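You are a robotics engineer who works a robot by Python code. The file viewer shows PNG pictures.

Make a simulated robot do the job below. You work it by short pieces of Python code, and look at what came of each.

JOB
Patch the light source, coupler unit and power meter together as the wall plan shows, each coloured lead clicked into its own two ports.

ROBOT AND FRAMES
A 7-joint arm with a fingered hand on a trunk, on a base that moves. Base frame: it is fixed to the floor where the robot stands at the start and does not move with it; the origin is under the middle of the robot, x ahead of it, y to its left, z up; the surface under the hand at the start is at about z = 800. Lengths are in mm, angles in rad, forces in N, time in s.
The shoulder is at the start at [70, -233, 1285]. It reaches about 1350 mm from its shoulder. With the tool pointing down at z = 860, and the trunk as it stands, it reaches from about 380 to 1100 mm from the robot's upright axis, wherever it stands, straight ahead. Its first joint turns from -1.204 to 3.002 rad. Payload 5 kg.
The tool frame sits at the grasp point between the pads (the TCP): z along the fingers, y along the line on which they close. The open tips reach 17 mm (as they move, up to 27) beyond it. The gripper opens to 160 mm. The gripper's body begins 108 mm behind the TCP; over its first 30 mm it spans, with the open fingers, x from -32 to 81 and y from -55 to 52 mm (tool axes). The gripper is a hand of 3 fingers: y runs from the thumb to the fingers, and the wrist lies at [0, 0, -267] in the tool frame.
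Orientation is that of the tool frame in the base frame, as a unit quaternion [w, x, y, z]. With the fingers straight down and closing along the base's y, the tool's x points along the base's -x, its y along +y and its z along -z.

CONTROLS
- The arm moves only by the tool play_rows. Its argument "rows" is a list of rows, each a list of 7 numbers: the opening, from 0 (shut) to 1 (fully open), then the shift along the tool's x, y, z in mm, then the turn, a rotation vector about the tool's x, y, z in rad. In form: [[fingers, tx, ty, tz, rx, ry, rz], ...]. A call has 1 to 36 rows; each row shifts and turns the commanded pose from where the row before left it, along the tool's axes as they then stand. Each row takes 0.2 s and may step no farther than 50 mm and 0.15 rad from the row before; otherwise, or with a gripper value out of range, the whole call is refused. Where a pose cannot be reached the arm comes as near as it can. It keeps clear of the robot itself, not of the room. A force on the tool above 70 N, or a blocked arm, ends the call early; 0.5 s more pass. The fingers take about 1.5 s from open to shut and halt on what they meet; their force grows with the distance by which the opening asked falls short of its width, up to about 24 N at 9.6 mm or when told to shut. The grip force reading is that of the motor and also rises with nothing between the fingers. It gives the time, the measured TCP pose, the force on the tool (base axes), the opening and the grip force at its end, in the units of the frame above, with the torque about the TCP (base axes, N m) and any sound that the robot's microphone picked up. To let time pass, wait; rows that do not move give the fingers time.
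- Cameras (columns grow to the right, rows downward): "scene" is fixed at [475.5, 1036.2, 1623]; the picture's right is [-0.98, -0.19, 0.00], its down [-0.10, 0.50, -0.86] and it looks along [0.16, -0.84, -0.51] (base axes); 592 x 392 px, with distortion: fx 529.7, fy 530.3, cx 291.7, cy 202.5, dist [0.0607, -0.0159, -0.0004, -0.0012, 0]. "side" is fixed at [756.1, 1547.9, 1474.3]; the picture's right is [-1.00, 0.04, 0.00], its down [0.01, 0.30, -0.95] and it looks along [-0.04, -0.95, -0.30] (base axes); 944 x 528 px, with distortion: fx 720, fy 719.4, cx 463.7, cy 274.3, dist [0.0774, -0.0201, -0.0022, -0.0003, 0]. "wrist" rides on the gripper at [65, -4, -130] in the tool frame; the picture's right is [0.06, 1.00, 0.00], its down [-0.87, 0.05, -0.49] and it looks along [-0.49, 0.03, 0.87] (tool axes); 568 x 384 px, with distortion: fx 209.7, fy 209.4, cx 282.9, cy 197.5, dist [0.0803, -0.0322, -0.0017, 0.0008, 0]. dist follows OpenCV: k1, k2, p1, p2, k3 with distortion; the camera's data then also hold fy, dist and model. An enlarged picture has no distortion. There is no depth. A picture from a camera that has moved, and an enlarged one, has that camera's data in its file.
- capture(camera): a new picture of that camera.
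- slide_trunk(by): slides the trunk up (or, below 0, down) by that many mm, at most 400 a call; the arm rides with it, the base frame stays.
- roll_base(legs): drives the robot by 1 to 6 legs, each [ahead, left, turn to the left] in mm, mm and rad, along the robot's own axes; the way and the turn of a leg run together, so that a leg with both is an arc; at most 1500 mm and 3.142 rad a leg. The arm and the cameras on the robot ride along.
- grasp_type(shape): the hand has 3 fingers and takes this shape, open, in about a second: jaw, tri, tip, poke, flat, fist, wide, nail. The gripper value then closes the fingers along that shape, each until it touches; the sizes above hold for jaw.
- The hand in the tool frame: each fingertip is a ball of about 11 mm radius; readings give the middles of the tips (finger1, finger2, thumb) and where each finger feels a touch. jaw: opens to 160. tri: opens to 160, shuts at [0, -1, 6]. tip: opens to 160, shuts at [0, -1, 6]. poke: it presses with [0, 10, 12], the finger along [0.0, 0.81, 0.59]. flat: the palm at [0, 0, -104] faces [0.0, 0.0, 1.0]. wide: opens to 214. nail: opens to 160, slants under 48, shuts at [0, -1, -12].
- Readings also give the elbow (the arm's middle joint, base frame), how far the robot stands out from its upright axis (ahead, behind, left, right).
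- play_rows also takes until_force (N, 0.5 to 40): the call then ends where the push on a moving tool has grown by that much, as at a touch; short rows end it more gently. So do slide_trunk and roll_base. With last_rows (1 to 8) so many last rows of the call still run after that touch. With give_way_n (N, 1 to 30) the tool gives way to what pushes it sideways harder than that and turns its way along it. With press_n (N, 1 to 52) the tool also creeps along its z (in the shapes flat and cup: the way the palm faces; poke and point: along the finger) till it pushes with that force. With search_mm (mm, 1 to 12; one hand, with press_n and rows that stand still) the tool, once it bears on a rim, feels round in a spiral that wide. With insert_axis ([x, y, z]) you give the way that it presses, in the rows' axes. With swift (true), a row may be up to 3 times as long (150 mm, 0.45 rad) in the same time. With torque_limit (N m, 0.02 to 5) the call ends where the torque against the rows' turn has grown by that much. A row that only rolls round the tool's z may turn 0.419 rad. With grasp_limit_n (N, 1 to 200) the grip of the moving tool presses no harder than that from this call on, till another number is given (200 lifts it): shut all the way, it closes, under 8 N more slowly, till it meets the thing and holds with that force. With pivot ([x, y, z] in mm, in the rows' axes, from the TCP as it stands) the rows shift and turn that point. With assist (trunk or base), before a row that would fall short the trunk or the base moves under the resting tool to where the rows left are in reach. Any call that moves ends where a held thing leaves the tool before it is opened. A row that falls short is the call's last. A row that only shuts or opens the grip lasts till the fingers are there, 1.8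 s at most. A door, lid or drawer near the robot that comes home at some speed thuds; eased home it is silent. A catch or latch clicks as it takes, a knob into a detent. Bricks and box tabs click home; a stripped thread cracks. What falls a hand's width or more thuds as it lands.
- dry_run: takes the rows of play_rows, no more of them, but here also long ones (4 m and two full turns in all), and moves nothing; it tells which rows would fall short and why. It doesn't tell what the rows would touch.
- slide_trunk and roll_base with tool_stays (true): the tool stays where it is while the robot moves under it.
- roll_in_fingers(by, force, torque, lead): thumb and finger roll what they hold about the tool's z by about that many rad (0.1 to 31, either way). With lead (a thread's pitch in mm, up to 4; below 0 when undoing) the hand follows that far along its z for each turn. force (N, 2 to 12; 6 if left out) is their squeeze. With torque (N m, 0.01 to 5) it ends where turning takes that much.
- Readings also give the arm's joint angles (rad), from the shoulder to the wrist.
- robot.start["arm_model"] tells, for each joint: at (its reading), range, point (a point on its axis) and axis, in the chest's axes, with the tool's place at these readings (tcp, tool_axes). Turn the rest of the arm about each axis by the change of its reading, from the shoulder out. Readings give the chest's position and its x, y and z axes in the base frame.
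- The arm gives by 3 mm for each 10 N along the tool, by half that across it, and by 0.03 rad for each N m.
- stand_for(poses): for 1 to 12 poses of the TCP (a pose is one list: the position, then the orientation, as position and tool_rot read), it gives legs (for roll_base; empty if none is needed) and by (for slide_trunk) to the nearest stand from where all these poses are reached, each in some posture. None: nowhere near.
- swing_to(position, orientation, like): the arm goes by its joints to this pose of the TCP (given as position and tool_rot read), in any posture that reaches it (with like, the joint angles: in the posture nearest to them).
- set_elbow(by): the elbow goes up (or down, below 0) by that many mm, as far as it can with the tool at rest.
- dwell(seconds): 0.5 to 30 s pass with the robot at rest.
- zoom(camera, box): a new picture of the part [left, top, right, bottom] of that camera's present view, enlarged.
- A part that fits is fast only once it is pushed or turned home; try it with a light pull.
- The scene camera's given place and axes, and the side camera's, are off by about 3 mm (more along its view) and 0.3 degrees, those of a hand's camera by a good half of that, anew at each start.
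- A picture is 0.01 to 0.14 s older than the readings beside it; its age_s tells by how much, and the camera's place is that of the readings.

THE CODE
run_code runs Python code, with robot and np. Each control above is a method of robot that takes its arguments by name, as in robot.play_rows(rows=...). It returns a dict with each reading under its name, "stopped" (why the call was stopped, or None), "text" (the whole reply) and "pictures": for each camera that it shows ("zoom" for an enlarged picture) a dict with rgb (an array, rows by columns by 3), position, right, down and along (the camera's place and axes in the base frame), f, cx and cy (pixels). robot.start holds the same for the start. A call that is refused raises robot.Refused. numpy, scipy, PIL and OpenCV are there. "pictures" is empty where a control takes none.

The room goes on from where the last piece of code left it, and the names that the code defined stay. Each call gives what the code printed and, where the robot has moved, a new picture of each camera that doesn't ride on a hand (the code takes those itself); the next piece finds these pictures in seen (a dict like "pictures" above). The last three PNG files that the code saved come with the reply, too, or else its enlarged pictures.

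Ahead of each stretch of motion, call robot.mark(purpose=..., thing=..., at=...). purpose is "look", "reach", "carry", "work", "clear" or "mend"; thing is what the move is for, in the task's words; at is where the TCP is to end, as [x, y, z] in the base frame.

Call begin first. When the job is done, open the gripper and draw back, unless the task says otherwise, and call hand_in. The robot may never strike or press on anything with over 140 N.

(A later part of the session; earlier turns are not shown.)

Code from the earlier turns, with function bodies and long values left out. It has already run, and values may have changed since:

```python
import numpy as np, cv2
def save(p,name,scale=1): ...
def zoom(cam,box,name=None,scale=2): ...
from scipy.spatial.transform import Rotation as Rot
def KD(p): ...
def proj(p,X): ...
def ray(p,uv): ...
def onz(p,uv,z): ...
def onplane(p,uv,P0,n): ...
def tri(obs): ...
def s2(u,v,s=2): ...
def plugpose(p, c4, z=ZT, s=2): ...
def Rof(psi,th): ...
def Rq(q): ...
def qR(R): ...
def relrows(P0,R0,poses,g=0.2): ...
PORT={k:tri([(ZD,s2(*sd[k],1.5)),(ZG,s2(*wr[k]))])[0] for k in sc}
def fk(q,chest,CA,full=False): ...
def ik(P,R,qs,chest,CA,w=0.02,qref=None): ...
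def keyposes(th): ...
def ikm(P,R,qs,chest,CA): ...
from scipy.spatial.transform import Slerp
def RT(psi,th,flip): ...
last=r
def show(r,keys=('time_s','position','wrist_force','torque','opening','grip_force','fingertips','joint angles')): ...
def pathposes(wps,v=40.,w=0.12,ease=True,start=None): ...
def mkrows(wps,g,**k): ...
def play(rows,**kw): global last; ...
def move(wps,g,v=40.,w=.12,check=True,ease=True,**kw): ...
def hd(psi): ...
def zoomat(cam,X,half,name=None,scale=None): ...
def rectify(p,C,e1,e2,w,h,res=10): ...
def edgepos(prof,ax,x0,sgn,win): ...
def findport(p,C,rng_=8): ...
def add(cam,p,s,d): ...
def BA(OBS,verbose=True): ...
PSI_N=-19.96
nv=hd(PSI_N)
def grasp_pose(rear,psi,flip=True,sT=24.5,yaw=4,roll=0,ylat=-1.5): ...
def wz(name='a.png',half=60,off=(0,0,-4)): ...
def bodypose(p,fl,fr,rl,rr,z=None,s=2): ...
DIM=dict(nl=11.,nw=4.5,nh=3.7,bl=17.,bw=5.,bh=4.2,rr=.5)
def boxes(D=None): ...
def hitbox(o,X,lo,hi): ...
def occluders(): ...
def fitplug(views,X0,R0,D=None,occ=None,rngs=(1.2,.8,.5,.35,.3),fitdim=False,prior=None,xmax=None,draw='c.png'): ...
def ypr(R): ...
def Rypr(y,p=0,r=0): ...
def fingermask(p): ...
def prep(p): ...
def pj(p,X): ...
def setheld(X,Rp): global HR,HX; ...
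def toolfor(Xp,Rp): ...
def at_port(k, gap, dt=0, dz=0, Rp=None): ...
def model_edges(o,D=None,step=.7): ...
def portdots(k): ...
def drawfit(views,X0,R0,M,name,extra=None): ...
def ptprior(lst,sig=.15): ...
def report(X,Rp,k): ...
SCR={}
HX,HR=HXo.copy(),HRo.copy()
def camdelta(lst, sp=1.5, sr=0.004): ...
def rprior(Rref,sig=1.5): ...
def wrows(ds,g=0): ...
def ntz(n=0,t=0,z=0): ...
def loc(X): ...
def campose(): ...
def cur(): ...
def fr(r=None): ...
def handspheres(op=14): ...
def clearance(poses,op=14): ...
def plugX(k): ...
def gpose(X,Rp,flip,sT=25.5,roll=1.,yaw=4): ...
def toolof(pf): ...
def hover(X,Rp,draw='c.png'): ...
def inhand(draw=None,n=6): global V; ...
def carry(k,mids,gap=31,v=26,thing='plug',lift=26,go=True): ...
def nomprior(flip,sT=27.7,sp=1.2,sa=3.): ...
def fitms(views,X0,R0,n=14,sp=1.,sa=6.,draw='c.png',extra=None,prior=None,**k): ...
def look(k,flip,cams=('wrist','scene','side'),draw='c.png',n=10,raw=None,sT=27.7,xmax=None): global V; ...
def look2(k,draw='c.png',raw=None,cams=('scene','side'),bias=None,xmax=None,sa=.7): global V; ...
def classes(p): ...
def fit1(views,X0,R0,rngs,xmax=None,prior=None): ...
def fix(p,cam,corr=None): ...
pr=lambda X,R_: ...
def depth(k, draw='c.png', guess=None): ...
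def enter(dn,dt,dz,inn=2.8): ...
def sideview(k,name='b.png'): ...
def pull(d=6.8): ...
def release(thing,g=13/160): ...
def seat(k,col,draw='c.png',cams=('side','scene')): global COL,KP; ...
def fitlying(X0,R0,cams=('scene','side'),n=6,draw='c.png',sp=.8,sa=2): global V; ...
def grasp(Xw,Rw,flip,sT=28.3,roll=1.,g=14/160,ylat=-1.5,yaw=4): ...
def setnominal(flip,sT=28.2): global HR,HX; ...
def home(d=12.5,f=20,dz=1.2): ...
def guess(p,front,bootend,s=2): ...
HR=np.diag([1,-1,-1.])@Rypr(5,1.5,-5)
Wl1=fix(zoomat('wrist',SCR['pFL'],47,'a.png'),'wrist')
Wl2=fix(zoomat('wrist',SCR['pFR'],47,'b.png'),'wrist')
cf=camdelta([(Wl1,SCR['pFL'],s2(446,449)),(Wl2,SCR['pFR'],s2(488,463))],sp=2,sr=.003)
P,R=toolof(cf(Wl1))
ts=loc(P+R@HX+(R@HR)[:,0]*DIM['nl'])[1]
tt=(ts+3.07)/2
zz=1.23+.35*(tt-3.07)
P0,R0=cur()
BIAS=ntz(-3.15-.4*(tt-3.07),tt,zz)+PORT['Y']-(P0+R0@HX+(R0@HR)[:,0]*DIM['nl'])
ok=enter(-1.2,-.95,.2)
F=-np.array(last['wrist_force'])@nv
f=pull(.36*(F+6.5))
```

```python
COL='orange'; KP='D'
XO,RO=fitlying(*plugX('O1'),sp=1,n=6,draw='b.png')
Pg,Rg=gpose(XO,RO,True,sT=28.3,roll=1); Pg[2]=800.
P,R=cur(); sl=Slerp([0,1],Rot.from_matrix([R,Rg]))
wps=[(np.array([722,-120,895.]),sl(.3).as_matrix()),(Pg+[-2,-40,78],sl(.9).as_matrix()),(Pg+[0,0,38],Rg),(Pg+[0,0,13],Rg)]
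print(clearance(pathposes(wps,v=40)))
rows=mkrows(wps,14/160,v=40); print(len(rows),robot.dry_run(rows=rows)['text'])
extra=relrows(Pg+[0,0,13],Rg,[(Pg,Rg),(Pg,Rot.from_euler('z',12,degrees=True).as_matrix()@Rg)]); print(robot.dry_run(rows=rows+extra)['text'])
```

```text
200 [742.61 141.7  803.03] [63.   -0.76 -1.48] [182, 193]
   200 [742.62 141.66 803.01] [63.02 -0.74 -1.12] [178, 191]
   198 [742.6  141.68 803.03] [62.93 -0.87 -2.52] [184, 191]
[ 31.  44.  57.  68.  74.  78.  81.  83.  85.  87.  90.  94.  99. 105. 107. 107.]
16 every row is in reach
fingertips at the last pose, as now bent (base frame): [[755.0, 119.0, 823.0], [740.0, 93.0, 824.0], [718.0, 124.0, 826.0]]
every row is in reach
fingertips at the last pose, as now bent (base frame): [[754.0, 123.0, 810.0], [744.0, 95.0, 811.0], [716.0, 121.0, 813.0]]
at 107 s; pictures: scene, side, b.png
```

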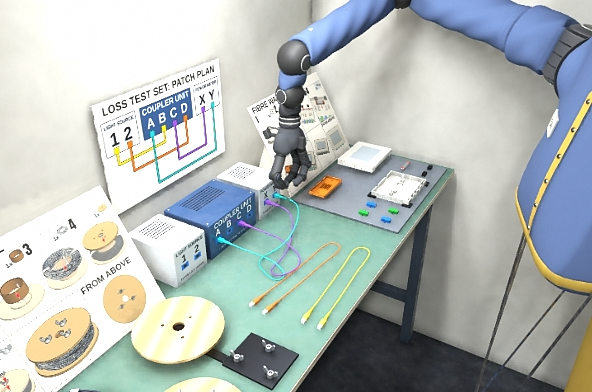

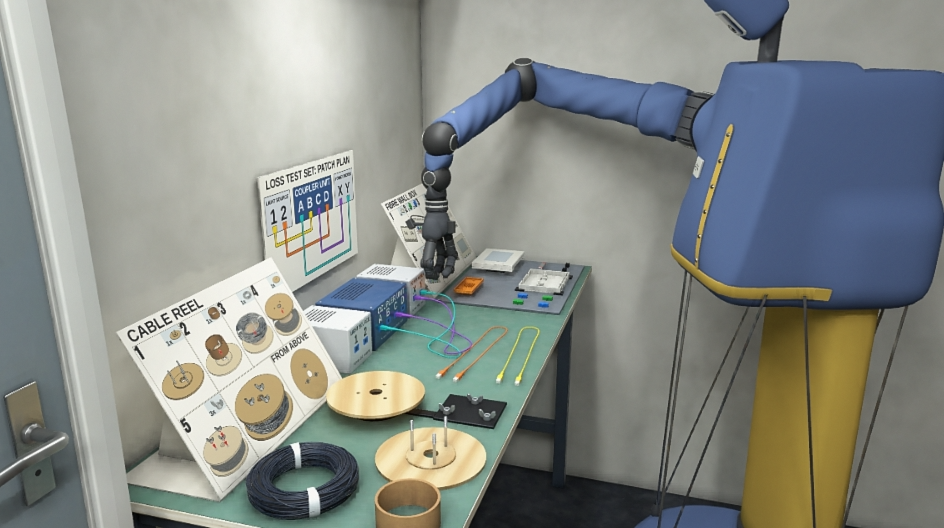

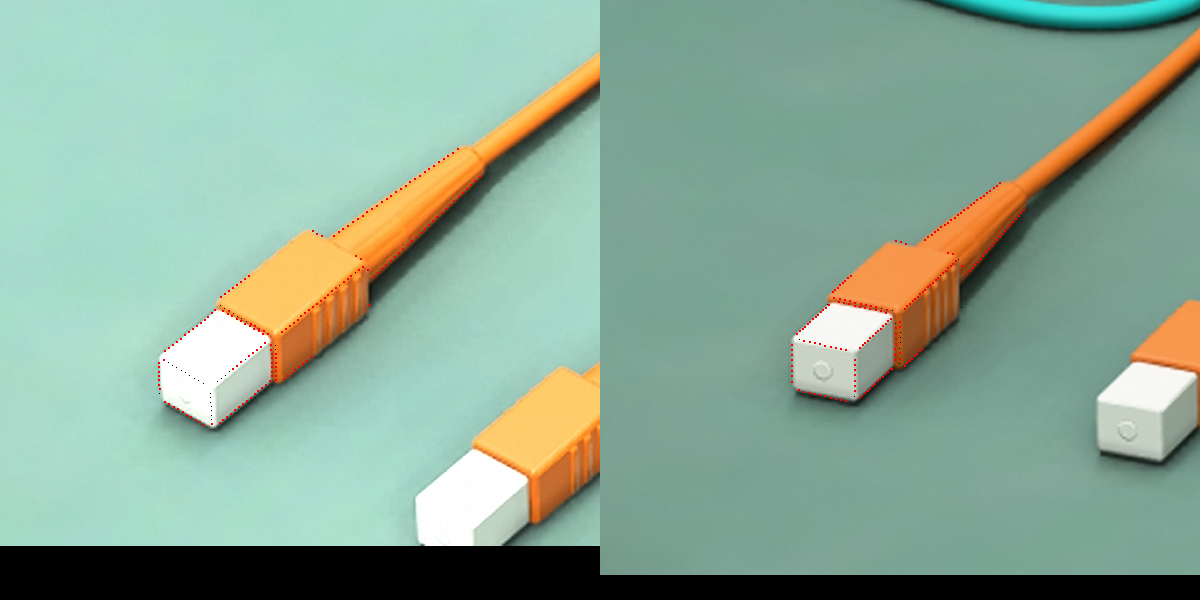

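```python
robot.mark(purpose='reach',thing='orange lead plug',at=list(map(float,Pg)))
move(wps,14/160,v=40)
Xw,Rw=hover(XO,RO); print(Xw-XO)
w=robot.capture(camera='wrist')['pictures']['wrist']; save(w,'a.png',2)
```

```text
stopped: None | time_s: 110.4 | position: [732.5, 114.6, 813.0] | wrist_force: [-0.1, 0.7, 0.3] | torque: [0.0, -0.03, 0.02] | opening: 13.1 | grip_force: 0.0 | fingertips: [[14.9, 17.2, -10.8], [-15.3, 17.4, -12.1], [0.3, -19.3, -13.1]] | joint angles: [1.763, 0.091, -2.091, 1.616, -1.059, 0.183, -2.651]
   > joints allow a turn about the tool's z of: [5.76, -0.524]
   err [ 1.5  -1.41  1.71] [-0.3   0.33 -0.04] rows 16
   134 [743.53 142.92 805.22] [63.65 -2.77  0.82] [201]
   126 [743.53 142.92 805.27] [63.67 -2.88  0.69] [171]
   125 [743.52 142.91 805.24] [63.66 -2.91  0.74] [171]
[0.92 1.22 2.19]
at 110 s; pictures: scene, side, c.png, a.png
```

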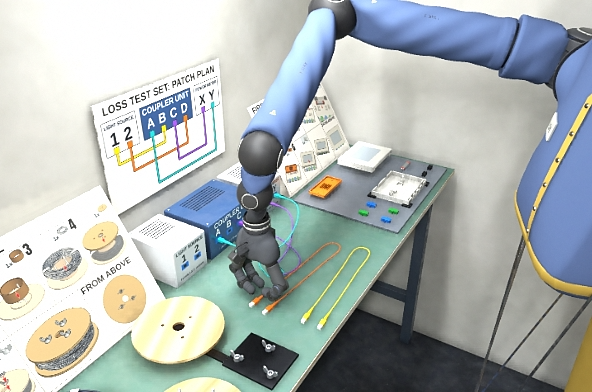

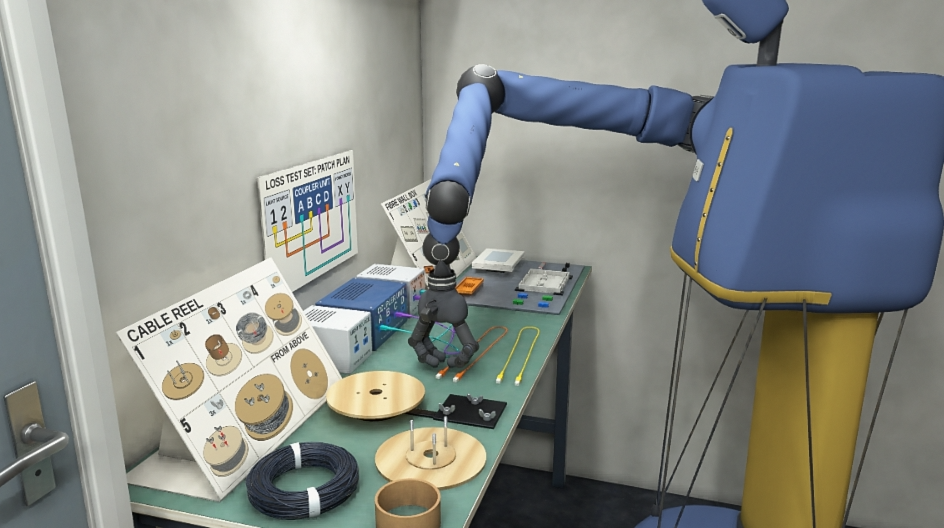

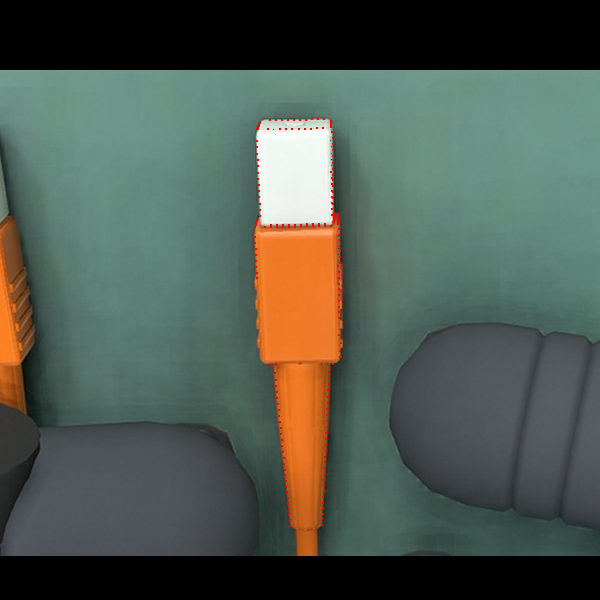

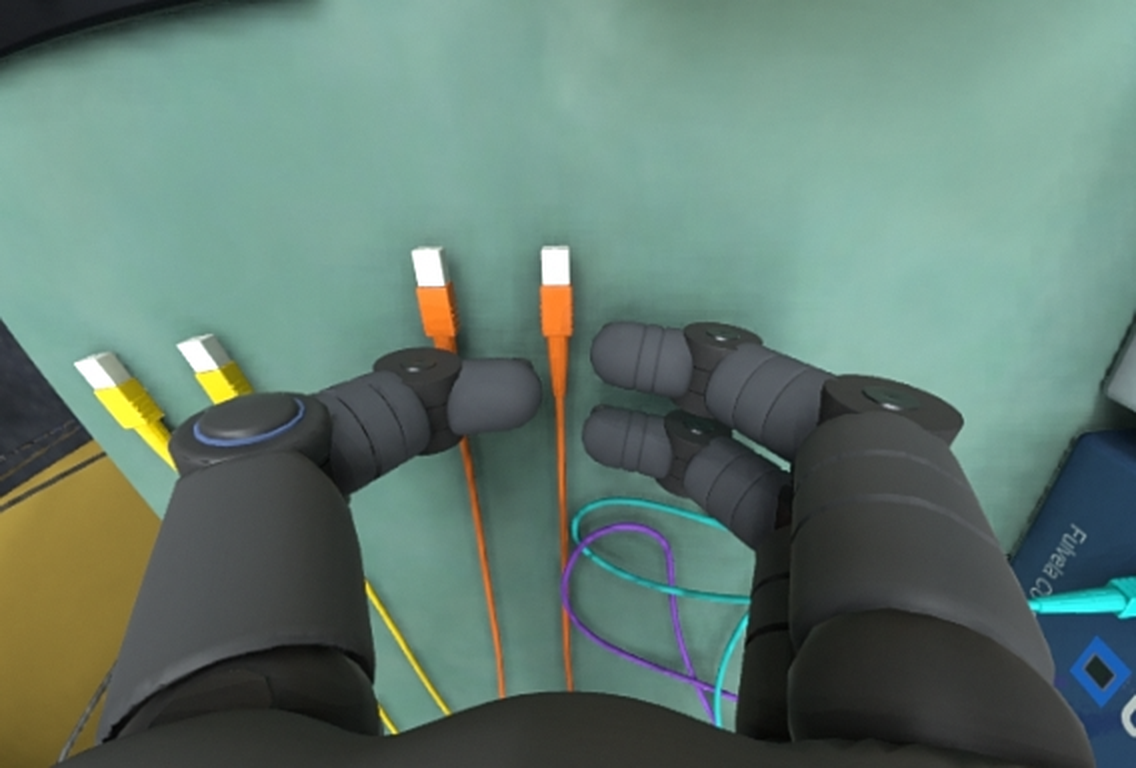

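```python
grasp(Xw,Rw,True,roll=1)
X,Rp=look(None,True,cams=('wrist',),sT=28.3,draw='a.png')
assert abs(HX[0]-28.3)<2 and abs(HX[1]+4.5)<2.5
setnominal(True); HR=np.diag([1,-1,-1.])@Rypr(5,1.8,-5)
P,R=cur()
carry('D',[(P+[-22,-2,62],.0),((704,62,902),.15),((718,-45,905),.55),(PORT['D']+ntz(-88,4,26),.92)],gap=31,lift=20,v=24,thing='orange lead plug')
X,Rp=look('D',True,sT=28.2)
Wv=fix(zoom('scene',[190,180,380,340],'b.png'),'scene')
```

```text
stopped: None | time_s: 111.4 | position: [732.1, 117.8, 803.2] | wrist_force: [1.0, -0.3, 0.0] | torque: [-0.01, 0.04, 0.01] | opening: 13.1 | grip_force: 0.0 | fingertips: [[14.9, 17.2, -10.8], [-15.3, 17.4, -12.1], [0.3, -19.3, -13.1]] | joint angles: [1.749, 0.086, -2.098, 1.611, -1.047, 0.166, -2.656]
   > joints allow a turn about the tool's z of: [5.76, -0.524]
   err [-1.27  1.22 -2.58] [-0.06 -0.08 -0.27] rows 3
stopped: None | time_s: 112.2 | position: [733.4, 117.6, 799.3] | wrist_force: [-0.7, -0.6, 1.3] | torque: [0.07, 0.06, -0.01] | opening: 13.1 | grip_force: 0.1 | fingertips: [[14.9, 17.2, -10.8], [-15.3, 17.4, -12.1], [0.3, -19.3, -13.1]] | joint angles: [1.745, 0.084, -2.098, 1.609, -1.045, 0.164, -2.658]
   > mean force: [-0.04, -0.02, 0.24]
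   > touch: [-, -, [2.3, -42.4, -7.2]]
   > joints allow a turn about the tool's z of: [5.76, -0.524]
   plug in tool before shutting [29.27 -3.26 -5.11]
stopped: None | time_s: 113.4 | position: [732.8, 117.0, 798.9] | wrist_force: [0.0, 0.0, 1.8] | torque: [0.05, 0.04, -0.01] | opening: 1.4 | grip_force: 4.6 | fingertips: [[15.3, 11.0, -12.8], [-15.2, 9.5, -12.4], [-0.9, -13.7, -13.5]] | joint angles: [1.745, 0.086, -2.1, 1.609, -1.045, 0.164, -2.658]
   > mean force: [0.54, -0.15, 1.76]
   > touch: [[14.5, 1.3, -9.8], [-13.7, 2.5, -3.8], [3.8, -4.7, -6.2]]
   > joints allow a turn about the tool's z of: [5.76, -0.524]
   67 [741.88 144.38 809.9 ] [67.31 -4.98  1.25] [142]
   66 [741.9  144.4  810.01] [67.31 -5.06  1.41] [142]
   66 [741.88 144.38 809.91] [67.3  -5.05  1.33] [142]
in hand [28.58 -5.36 -9.79] [ 7.74 -4.97  0.39]
clearance [113. 113. 113. 119. 131. 134. 134. 131. 125. 119. 113. 107. 101.  95.  88.  79.  70.  61.  52.  41.  35.]
stopped: None | time_s: 118.0 | position: [777.5, -142.9, 840.7] | wrist_force: [0.2, 0.3, -0.6] | torque: [0.02, 0.01, -0.01] | opening: 0.0 | grip_force: 13.9 | fingertips: [[15.2, 10.6, -10.9], [-15.6, 9.5, -11.8], [0.3, -12.6, -13.2]] | joint angles: [1.724, 0.586, -1.988, 1.745, -1.131, 0.103, -1.559]
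   > touch: [[13.1, 1.3, -6.6], [-14.3, 0.7, -2.9], [3.8, -4.0, -3.5]]
   > joints allow a turn about the tool's z of: [4.538, -1.571]
   force n,t,z [ 0.09  0.35 -0.6 ] tcp-port (camera) [-57.9   -2.76  -6.32] (reading) [-56.82  -0.9   -5.65]
   141 [ 803.03 -152.36  843.89] [-19.13   0.13   1.11] [159, 23, 53]
   141 [ 803.02 -152.36  843.88] [-19.12   0.15   1.01] [158, 23, 56]
   141 [ 803.02 -152.36  843.88] [-19.13   0.14   1.08] [158, 23, 55]
in hand [27.89 -4.41 -4.64] [ 5.69  2.   -4.41]
tip-port n,t,z [-18.75  -0.92  -2.44] angles [0.83 0.13 1.11]
at 118 s; pictures: scene, side, a.png, c.png, b.png
```

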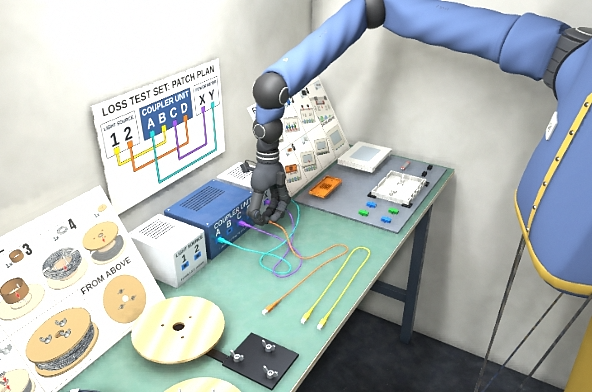

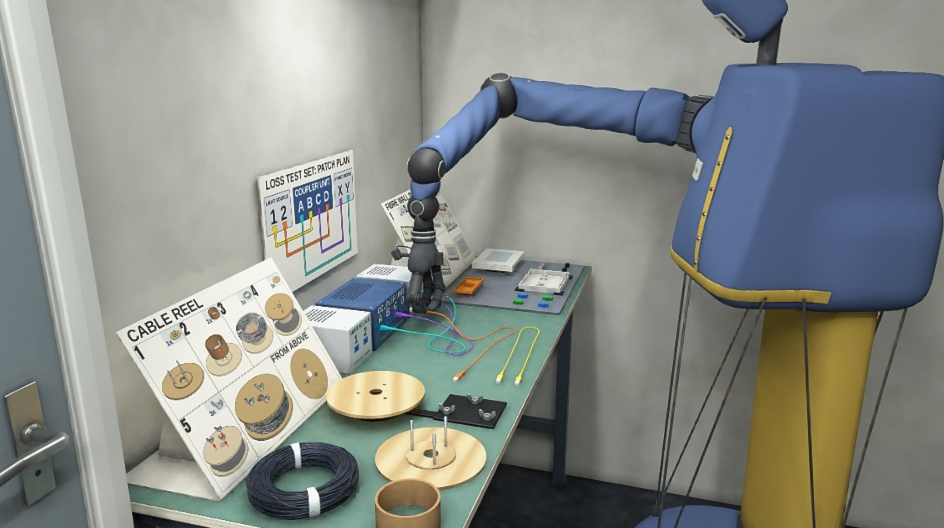

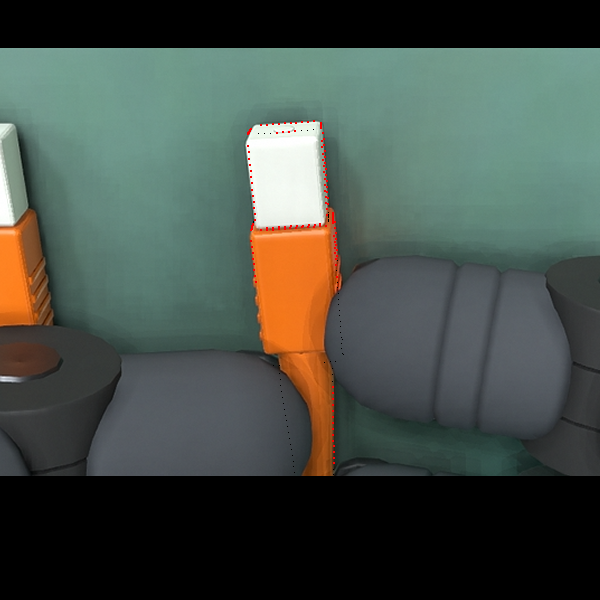

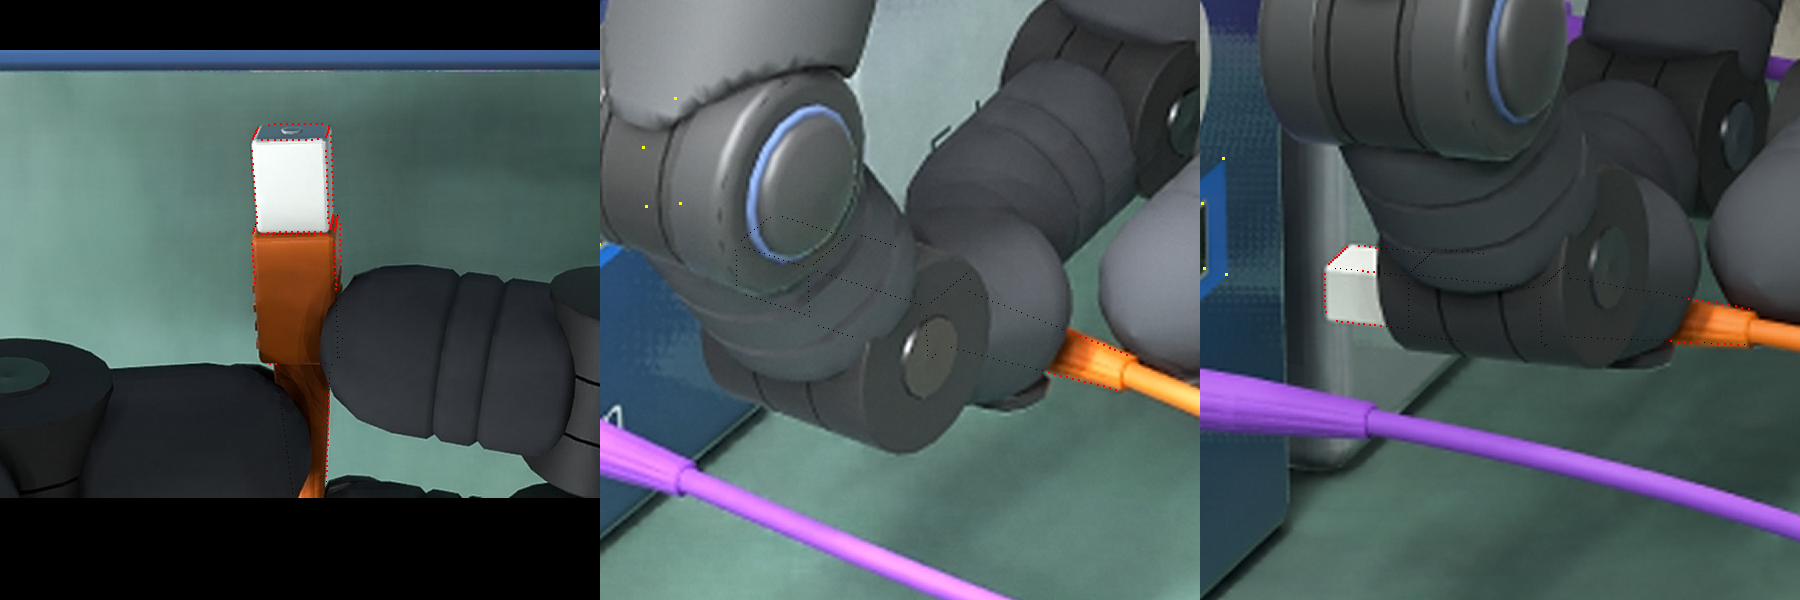

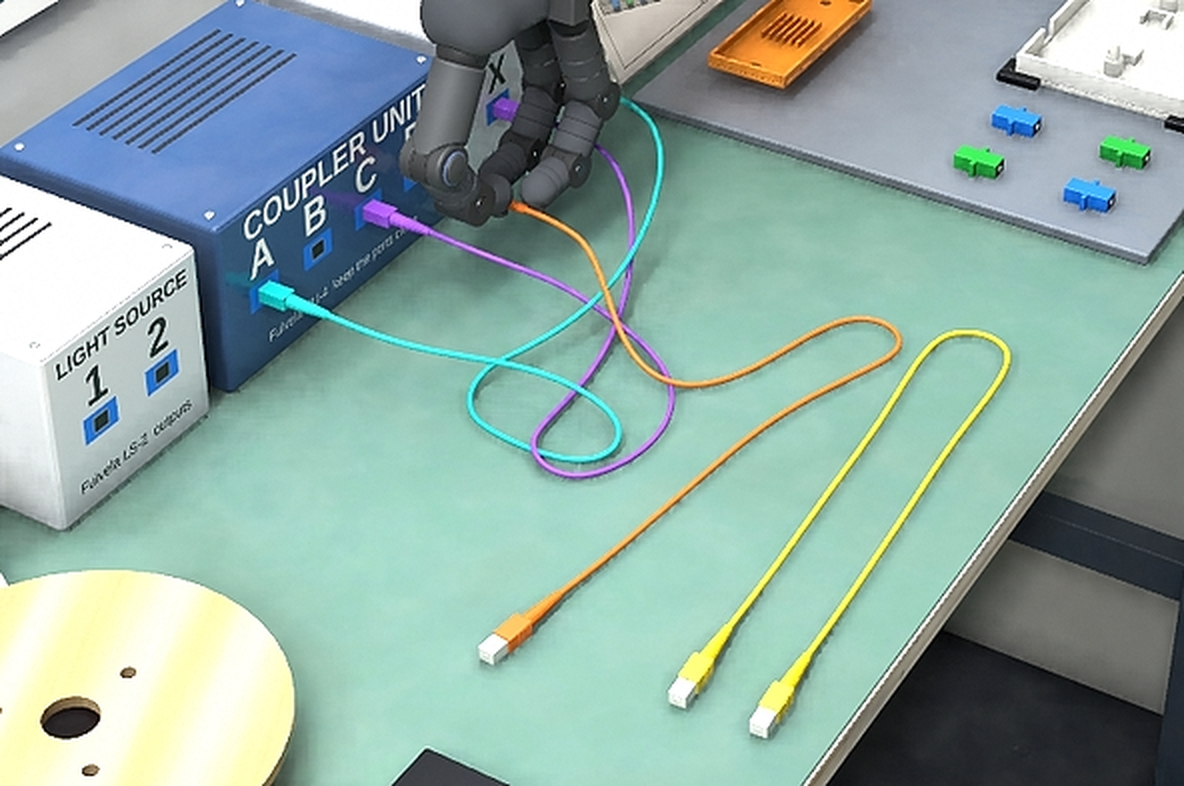

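```python
def tomouth(k,thing,bias_t,bias_z,gain=.62,Rt=None,gap=13.2):
    P,R=cur(); tip=loc(P+R@HX+(R@HR)[:,0]*DIM['nl'])
    et,ez=tip[1]-bias_t,tip[2]-bias_z
    Pe,Re=at_port(k,gap,dt=tip[1]-et*gain,dz=tip[2]-ez*gain,Rp=Rt)
    robot.mark(purpose='work',thing=thing,at=list(map(float,at_port(k,0)[0])))
    move([(Pe,Re)],0,v=5,w=.05); fr()
tomouth('D','orange lead plug into port D',1.6,.6,Rt=Rypr(PSI_N,.3,0))
X,Rp=look2('D',bias=ntz(.5,-1.6,-.7),sa=1.5)
Wl1=fix(zoomat('wrist',SCR['cFR'],47,'a.png'),'wrist'); print(proj(Wl1,SCR['cFR'])*2)
Wl2=fix(zoomat('wrist',SCR['pFL'],47,'b.png'),'wrist'); print(proj(Wl2,SCR['pFL'])*2)
```

```text
stopped: None | time_s: 119.5 | position: [793.2, -146.6, 842.5] | wrist_force: [-0.9, 0.1, -0.7] | torque: [-0.02, -0.01, 0.02] | opening: 0.0 | grip_force: 14.2 | fingertips: [[15.2, 10.6, -10.9], [-15.6, 9.5, -11.8], [0.3, -12.6, -13.2]] | joint angles: [1.726, 0.562, -1.991, 1.698, -1.152, 0.117, -1.56]
   > touch: [[12.7, 1.2, -6.0], [-14.0, 0.9, -3.1], [3.6, -4.2, -4.1]]
   > joints allow a turn about the tool's z of: [4.538, -1.571]
   err [0.05 1.04 0.21] [-0.27  0.08 -0.14] rows 6
   force n,t,z [-0.88 -0.21 -0.7 ] tcp-port (camera) [-41.82   0.3   -4.26] (reading) [-40.8    0.98  -3.85]
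by the arm: tip-port n,t,z [-2.15 -0.04 -0.99] angles [-0.13  0.31 -0.28]
   52 [ 818.44 -156.3   844.9 ] [-19.48   0.97  -1.84] [25, 54]
   51 [ 818.44 -156.32  844.88] [-19.4    1.01  -1.59] [25, 54]
   51 [ 818.44 -156.33  844.89] [-19.49   0.96  -1.73] [25, 54]
tip-port n,t,z [-2.92  0.57 -1.27] angles [ 0.48  0.97 -1.84]
[[570.76 421.32]]
[[575.12 431.8 ]]
at 120 s; pictures: scene, side, c.png, a.png, b.png
```

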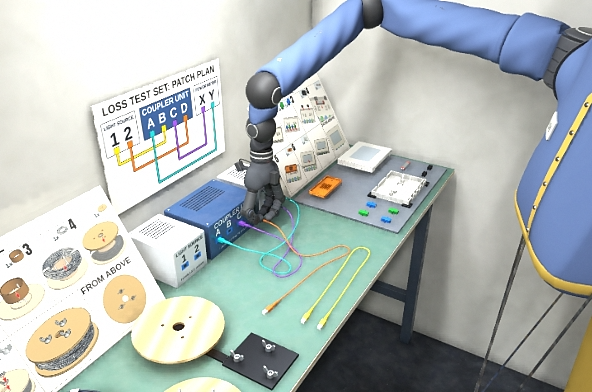

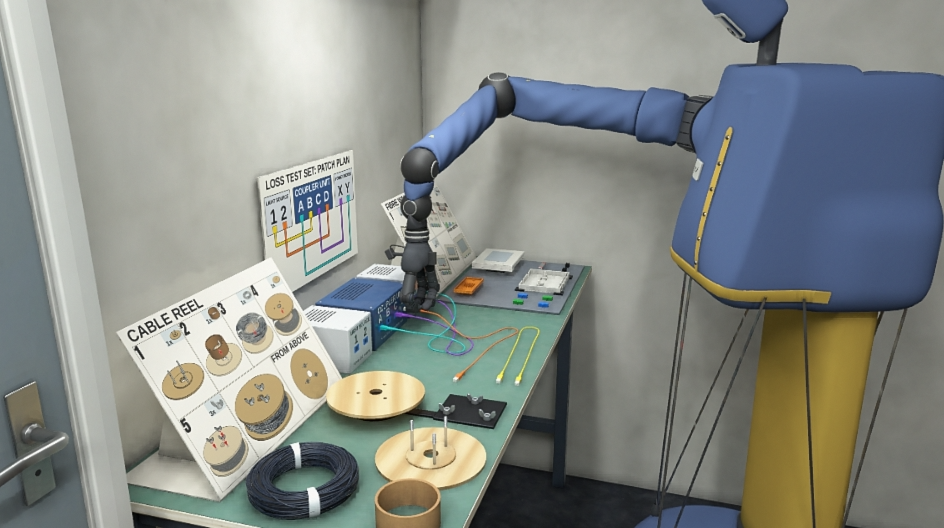

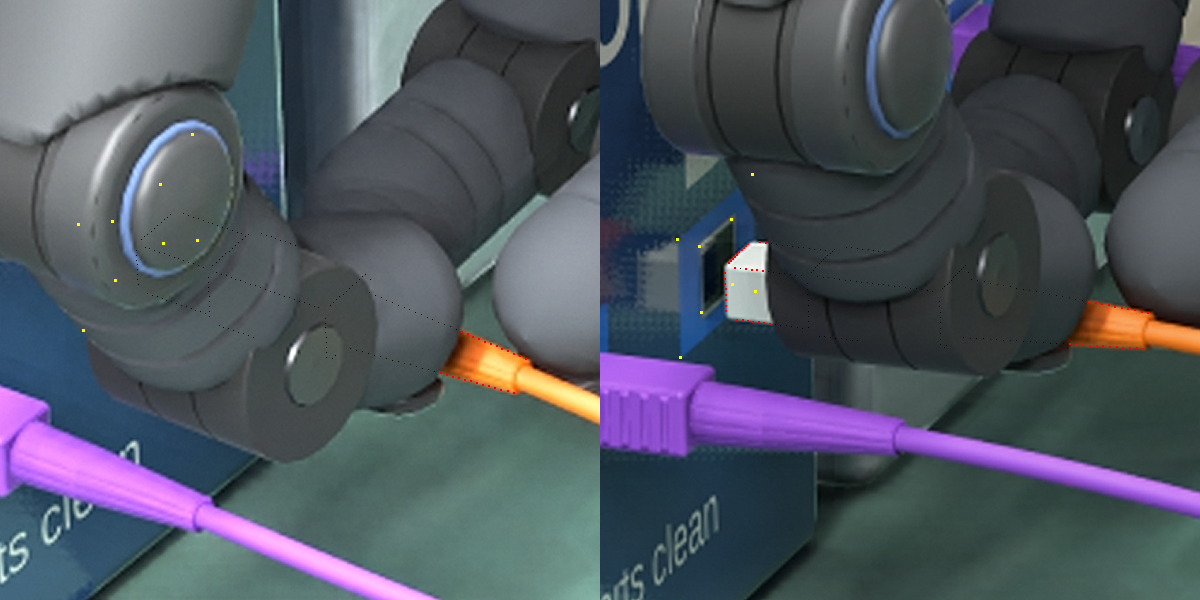

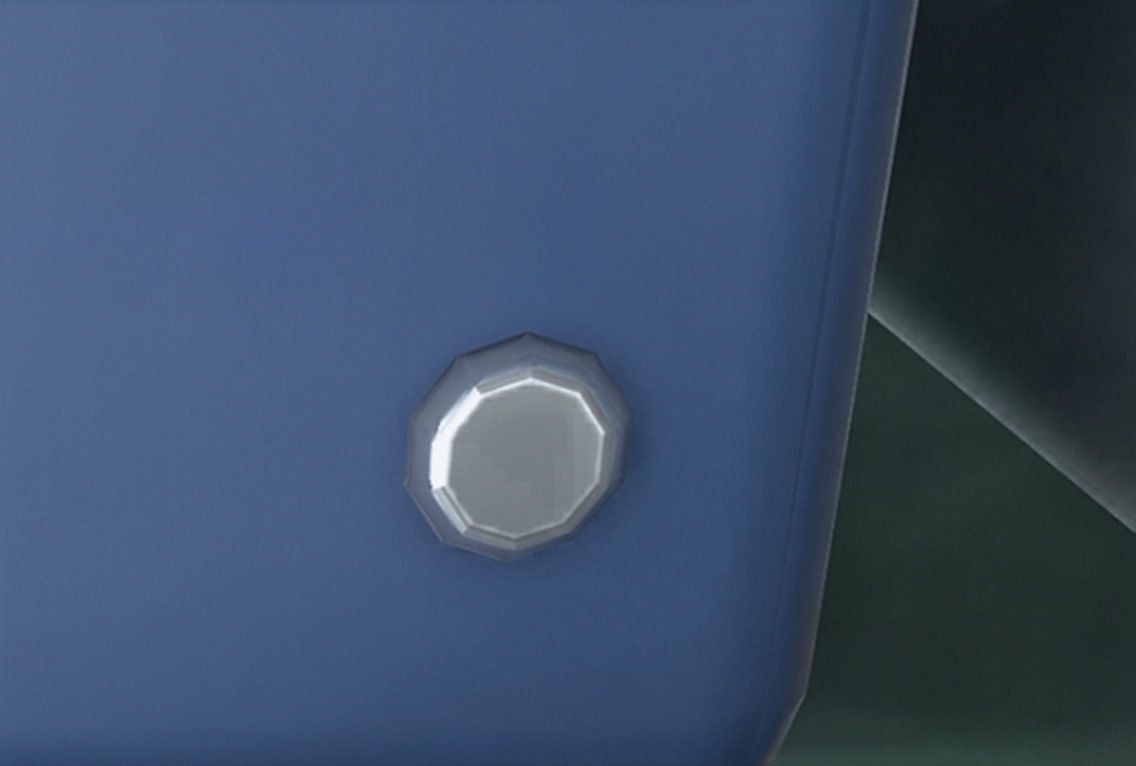

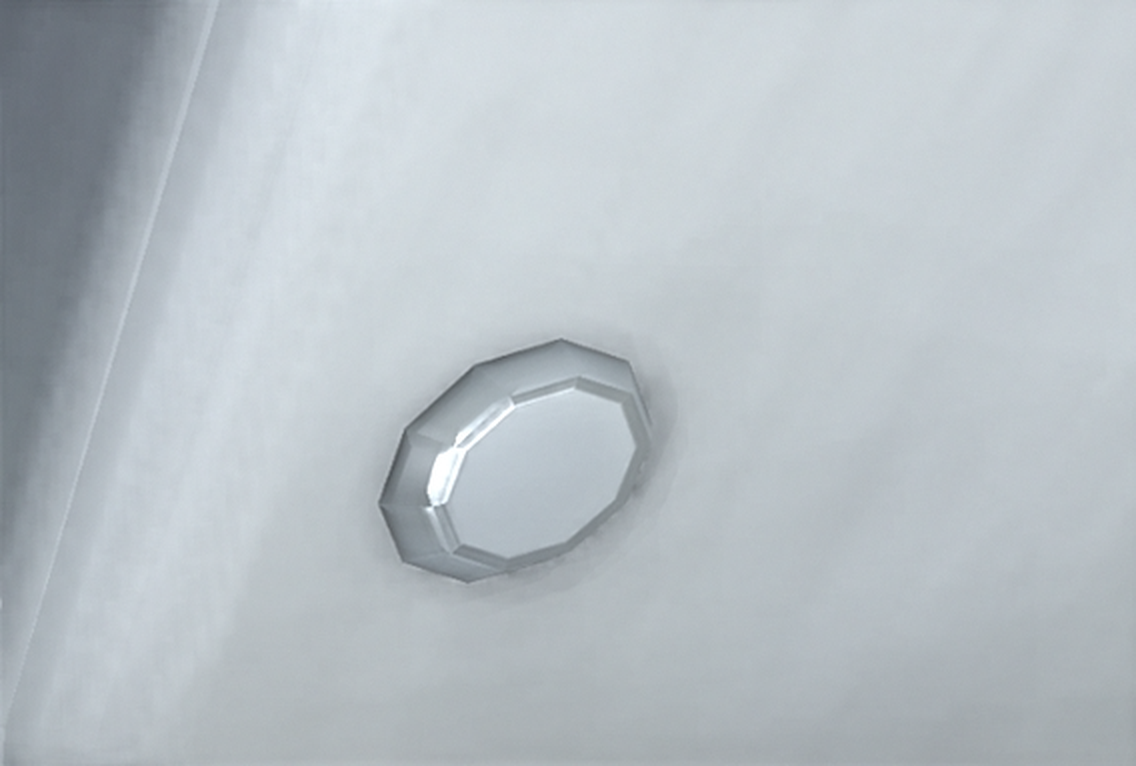

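```python
cf=camdelta([(Wl1,SCR['cFR'],s2(519,452)),(Wl2,SCR['pFL'],s2(527,467))],sp=2,sr=.003); P,R=toolof(cf(Wl1)); report(P+R@HX,R@HR,'D')
```

```text
tool is off its reading by n,t,z [ 0.56 -1.24 -0.63] [0.02 0.   0.  ] res [ 0.04  0.03 -0.02 -0.04]
tip-port n,t,z [-2.1   0.32 -0.92] angles [-0.13  0.31 -0.26]
at 120 s; pictures: none, as the robot has not moved
```

```python
ok=enter(-2.7,0.35,-1.15); print('entered',ok)
if ok:
    sn=home(12.5,dz=.8); print('snap',sn, last['text'][-300:])
sideview('D')
```

```text
stopped: stopped in row 6: the force on the tool changed by as much as was asked; the commanded pose now lies on the row's line, as far along as the tool got | time_s: 121.3 | position: [793.5, -149.4, 842.9] | wrist_force: [-0.5, 0.0, 0.3] | torque: [-0.02, 0.03, 0.0] | opening: 0.0 | grip_force: 13.5 | fingertips: [[15.2, 10.6, -10.9], [-15.6, 9.5, -11.8], [0.3, -12.6, -13.2]] | joint angles: [1.731, 0.56, -2.002, 1.695, -1.143, 0.122, -1.564]
   > touch: [[12.5, 1.6, -6.7], [-13.3, 0.8, -3.3], [4.2, -4.2, -3.9]]
   > joints allow a turn about the tool's z of: [4.538, -1.571]
   > stopped in row 6: the force on the tool changed by as much as was asked; the commanded pose now lies on the row's line, as far along as the tool got
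   force n,t,z [-0.47 -0.17  0.3 ] tcp-port (camera) [-39.67  -0.94  -3.21] (reading) [-39.57  -1.55  -3.45]
entered False
boot end for gaps 0,5,10: [[706.0, 367.0], [742.0, 371.0], [778.0, 375.0]]
at 121 s; pictures: scene, side, b.png
```

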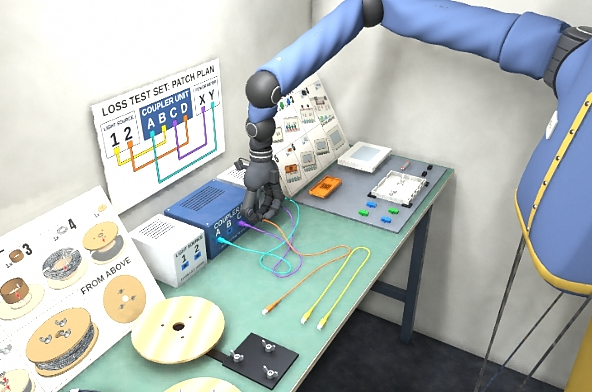

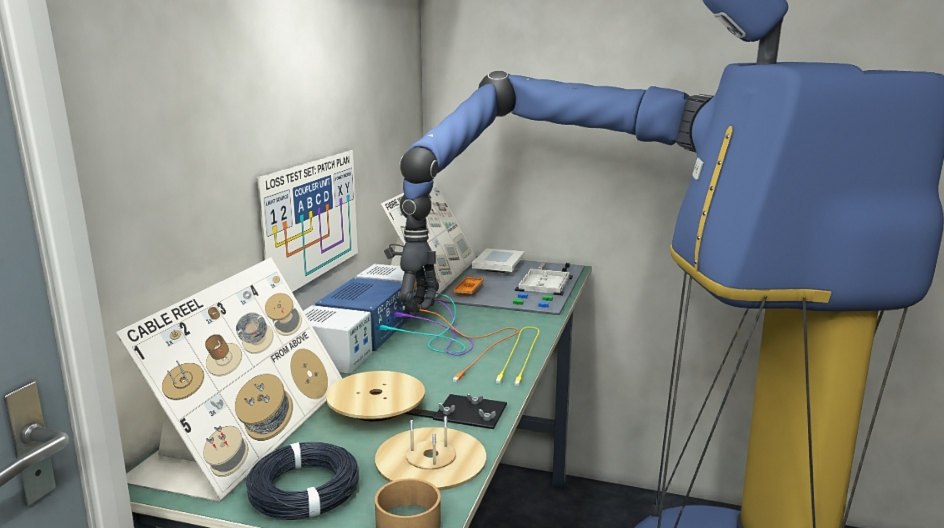

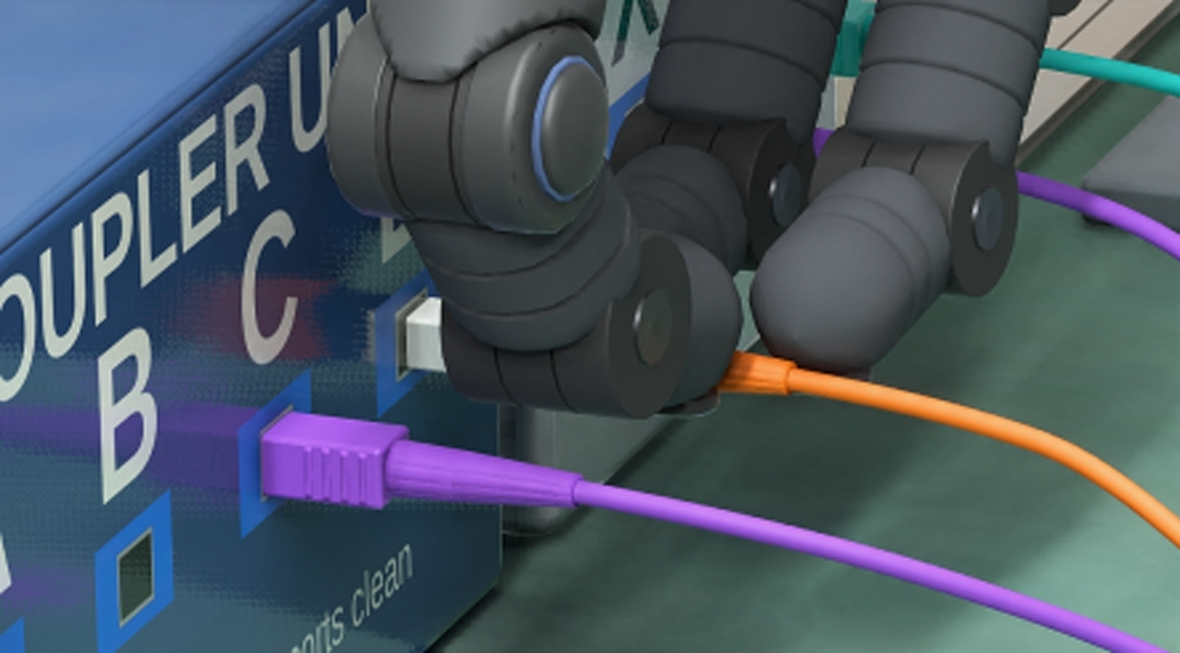

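```python
X,Rp=look2('D',bias=ntz(.5,-1.6,-.7),sa=1.5)
zoomat('side',PORT['D']-nv*4,12,'a.png'); zoomat('scene',PORT['D']-nv*4,10,'b.png')
```

```text
by the arm: tip-port n,t,z [-0.01 -1.31  0.09] angles [-0.2   0.35 -0.3 ]
   52 [ 820.1  -158.74  846.1 ] [-19.39   1.    -1.56] [26, 53]
   52 [ 820.09 -158.64  846.15] [-19.35   1.    -1.32] [26, 53]
   52 [ 820.09 -158.73  846.11] [-19.37   1.02  -1.69] [26, 53]
tip-port n,t,z [-0.53 -1.14 -0.06] angles [ 0.57  1.   -1.56]
at 121 s; pictures: c.png, a.png, b.png
```

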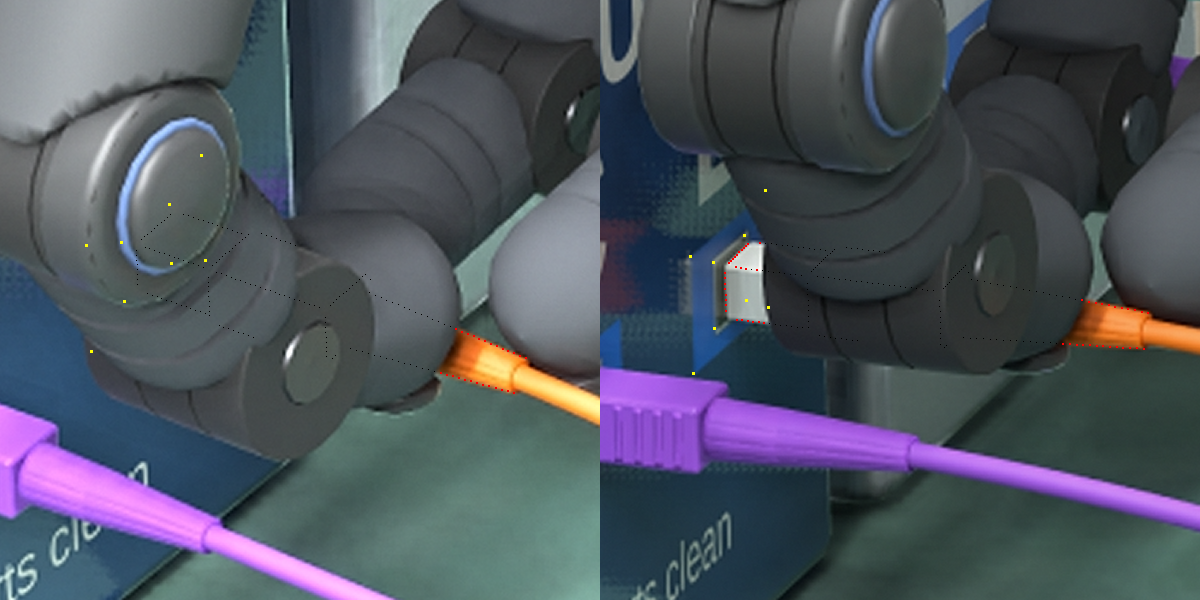

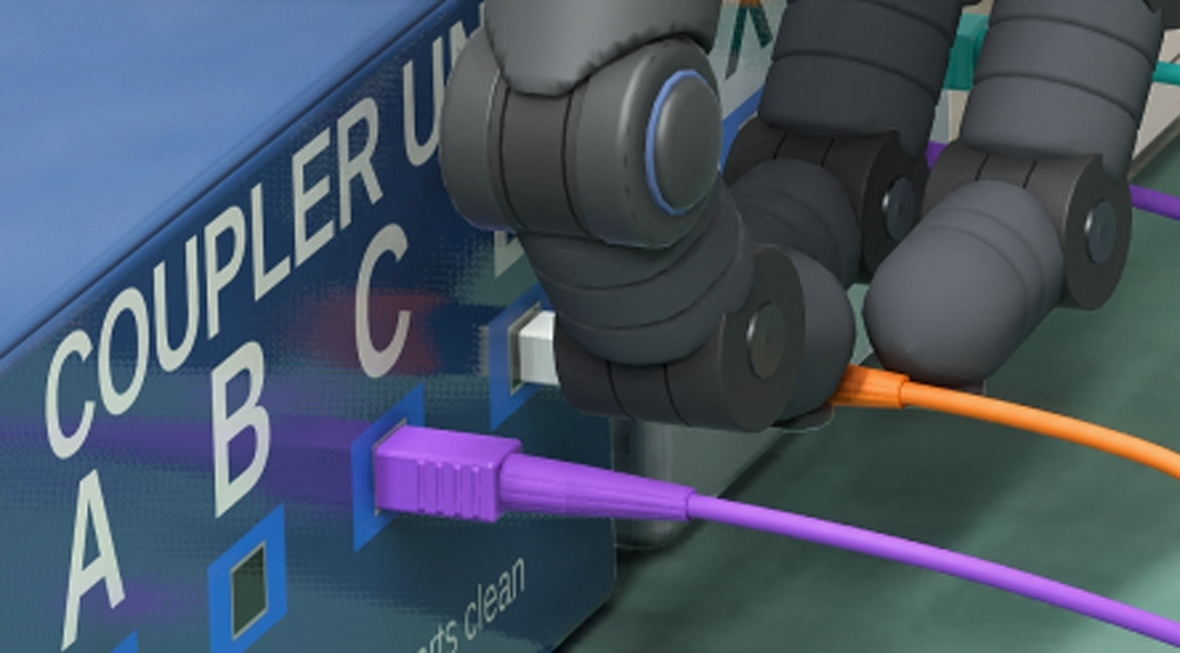

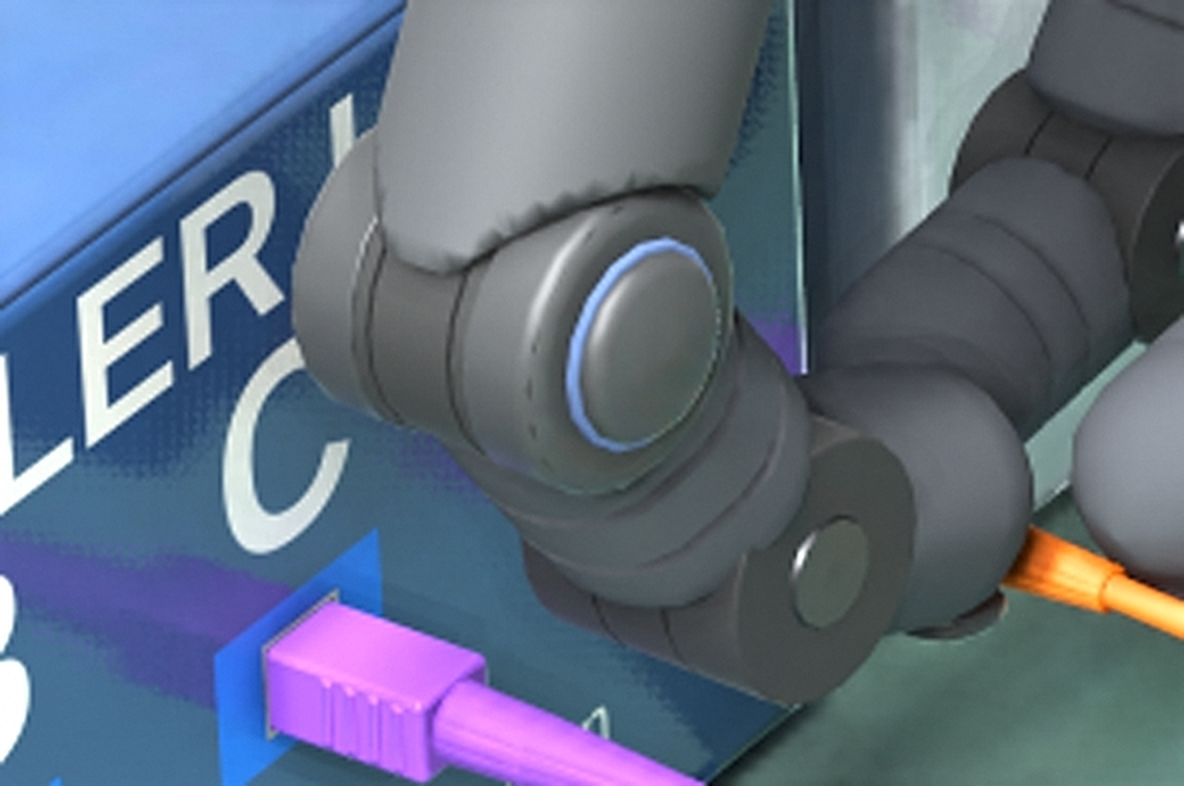

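```python
r_=play(wrows([ntz(-.3,.55,0),ntz(.3,.35,0),ntz(.9),ntz(1.2),ntz(1.2)]),until_force=4); fr()
ok=r_['stopped'] is None and abs(np.array(r_['wrist_force'])@nv)<3.2; print('entered',ok)
if ok:
    sn=home(12.0,dz=.8); print('snap',sn)
sideview('D')
```

```text
stopped: None | time_s: 122.6 | position: [797.3, -149.6, 843.9] | wrist_force: [-2.3, 1.0, -0.2] | torque: [0.01, 0.02, 0.04] | opening: 0.0 | grip_force: 13.6 | fingertips: [[15.2, 10.6, -10.9], [-15.6, 9.5, -11.8], [0.3, -12.6, -13.2]] | joint angles: [1.733, 0.557, -2.002, 1.686, -1.145, 0.127, -1.571]
   > touch: [[12.5, 2.2, -6.3], [-13.9, 0.9, -3.6], [3.8, -5.1, -3.7]]
   > joints allow a turn about the tool's z of: [4.538, -1.571]
   force n,t,z [-2.5   0.15 -0.2 ] tcp-port (camera) [-37.96  -0.5   -2.22] (reading) [-35.93  -0.44  -2.45]
entered True
stopped: None | time_s: 124.6 | position: [805.6, -151.1, 843.3] | wrist_force: [-8.7, 4.3, 0.0] | torque: [-0.04, -0.06, 0.08] | opening: 0.0 | grip_force: 16.3 | fingertips: [[15.1, 9.8, -12.8], [-15.6, 9.5, -11.8], [0.3, -12.6, -13.2]] | joint angles: [1.73, 0.552, -2.004, 1.66, -1.145, 0.138, -1.59]
   > touch: [[11.8, 1.4, -4.5], [-14.4, 0.6, -3.1], [3.8, -4.6, -4.4]]
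   > joints allow a turn about the tool's z of: [4.712, -1.571]
   > heard: snap
   force n,t,z [-9.65  1.07  0.  ] tcp-port (camera) [-29.59  -0.1   -3.34] (reading) [-27.61   0.98  -3.05]
snap True
boot end for gaps 0,5,10: [[706.0, 367.0], [742.0, 371.0], [778.0, 375.0]]
at 125 s; pictures: scene, side, b.png
```

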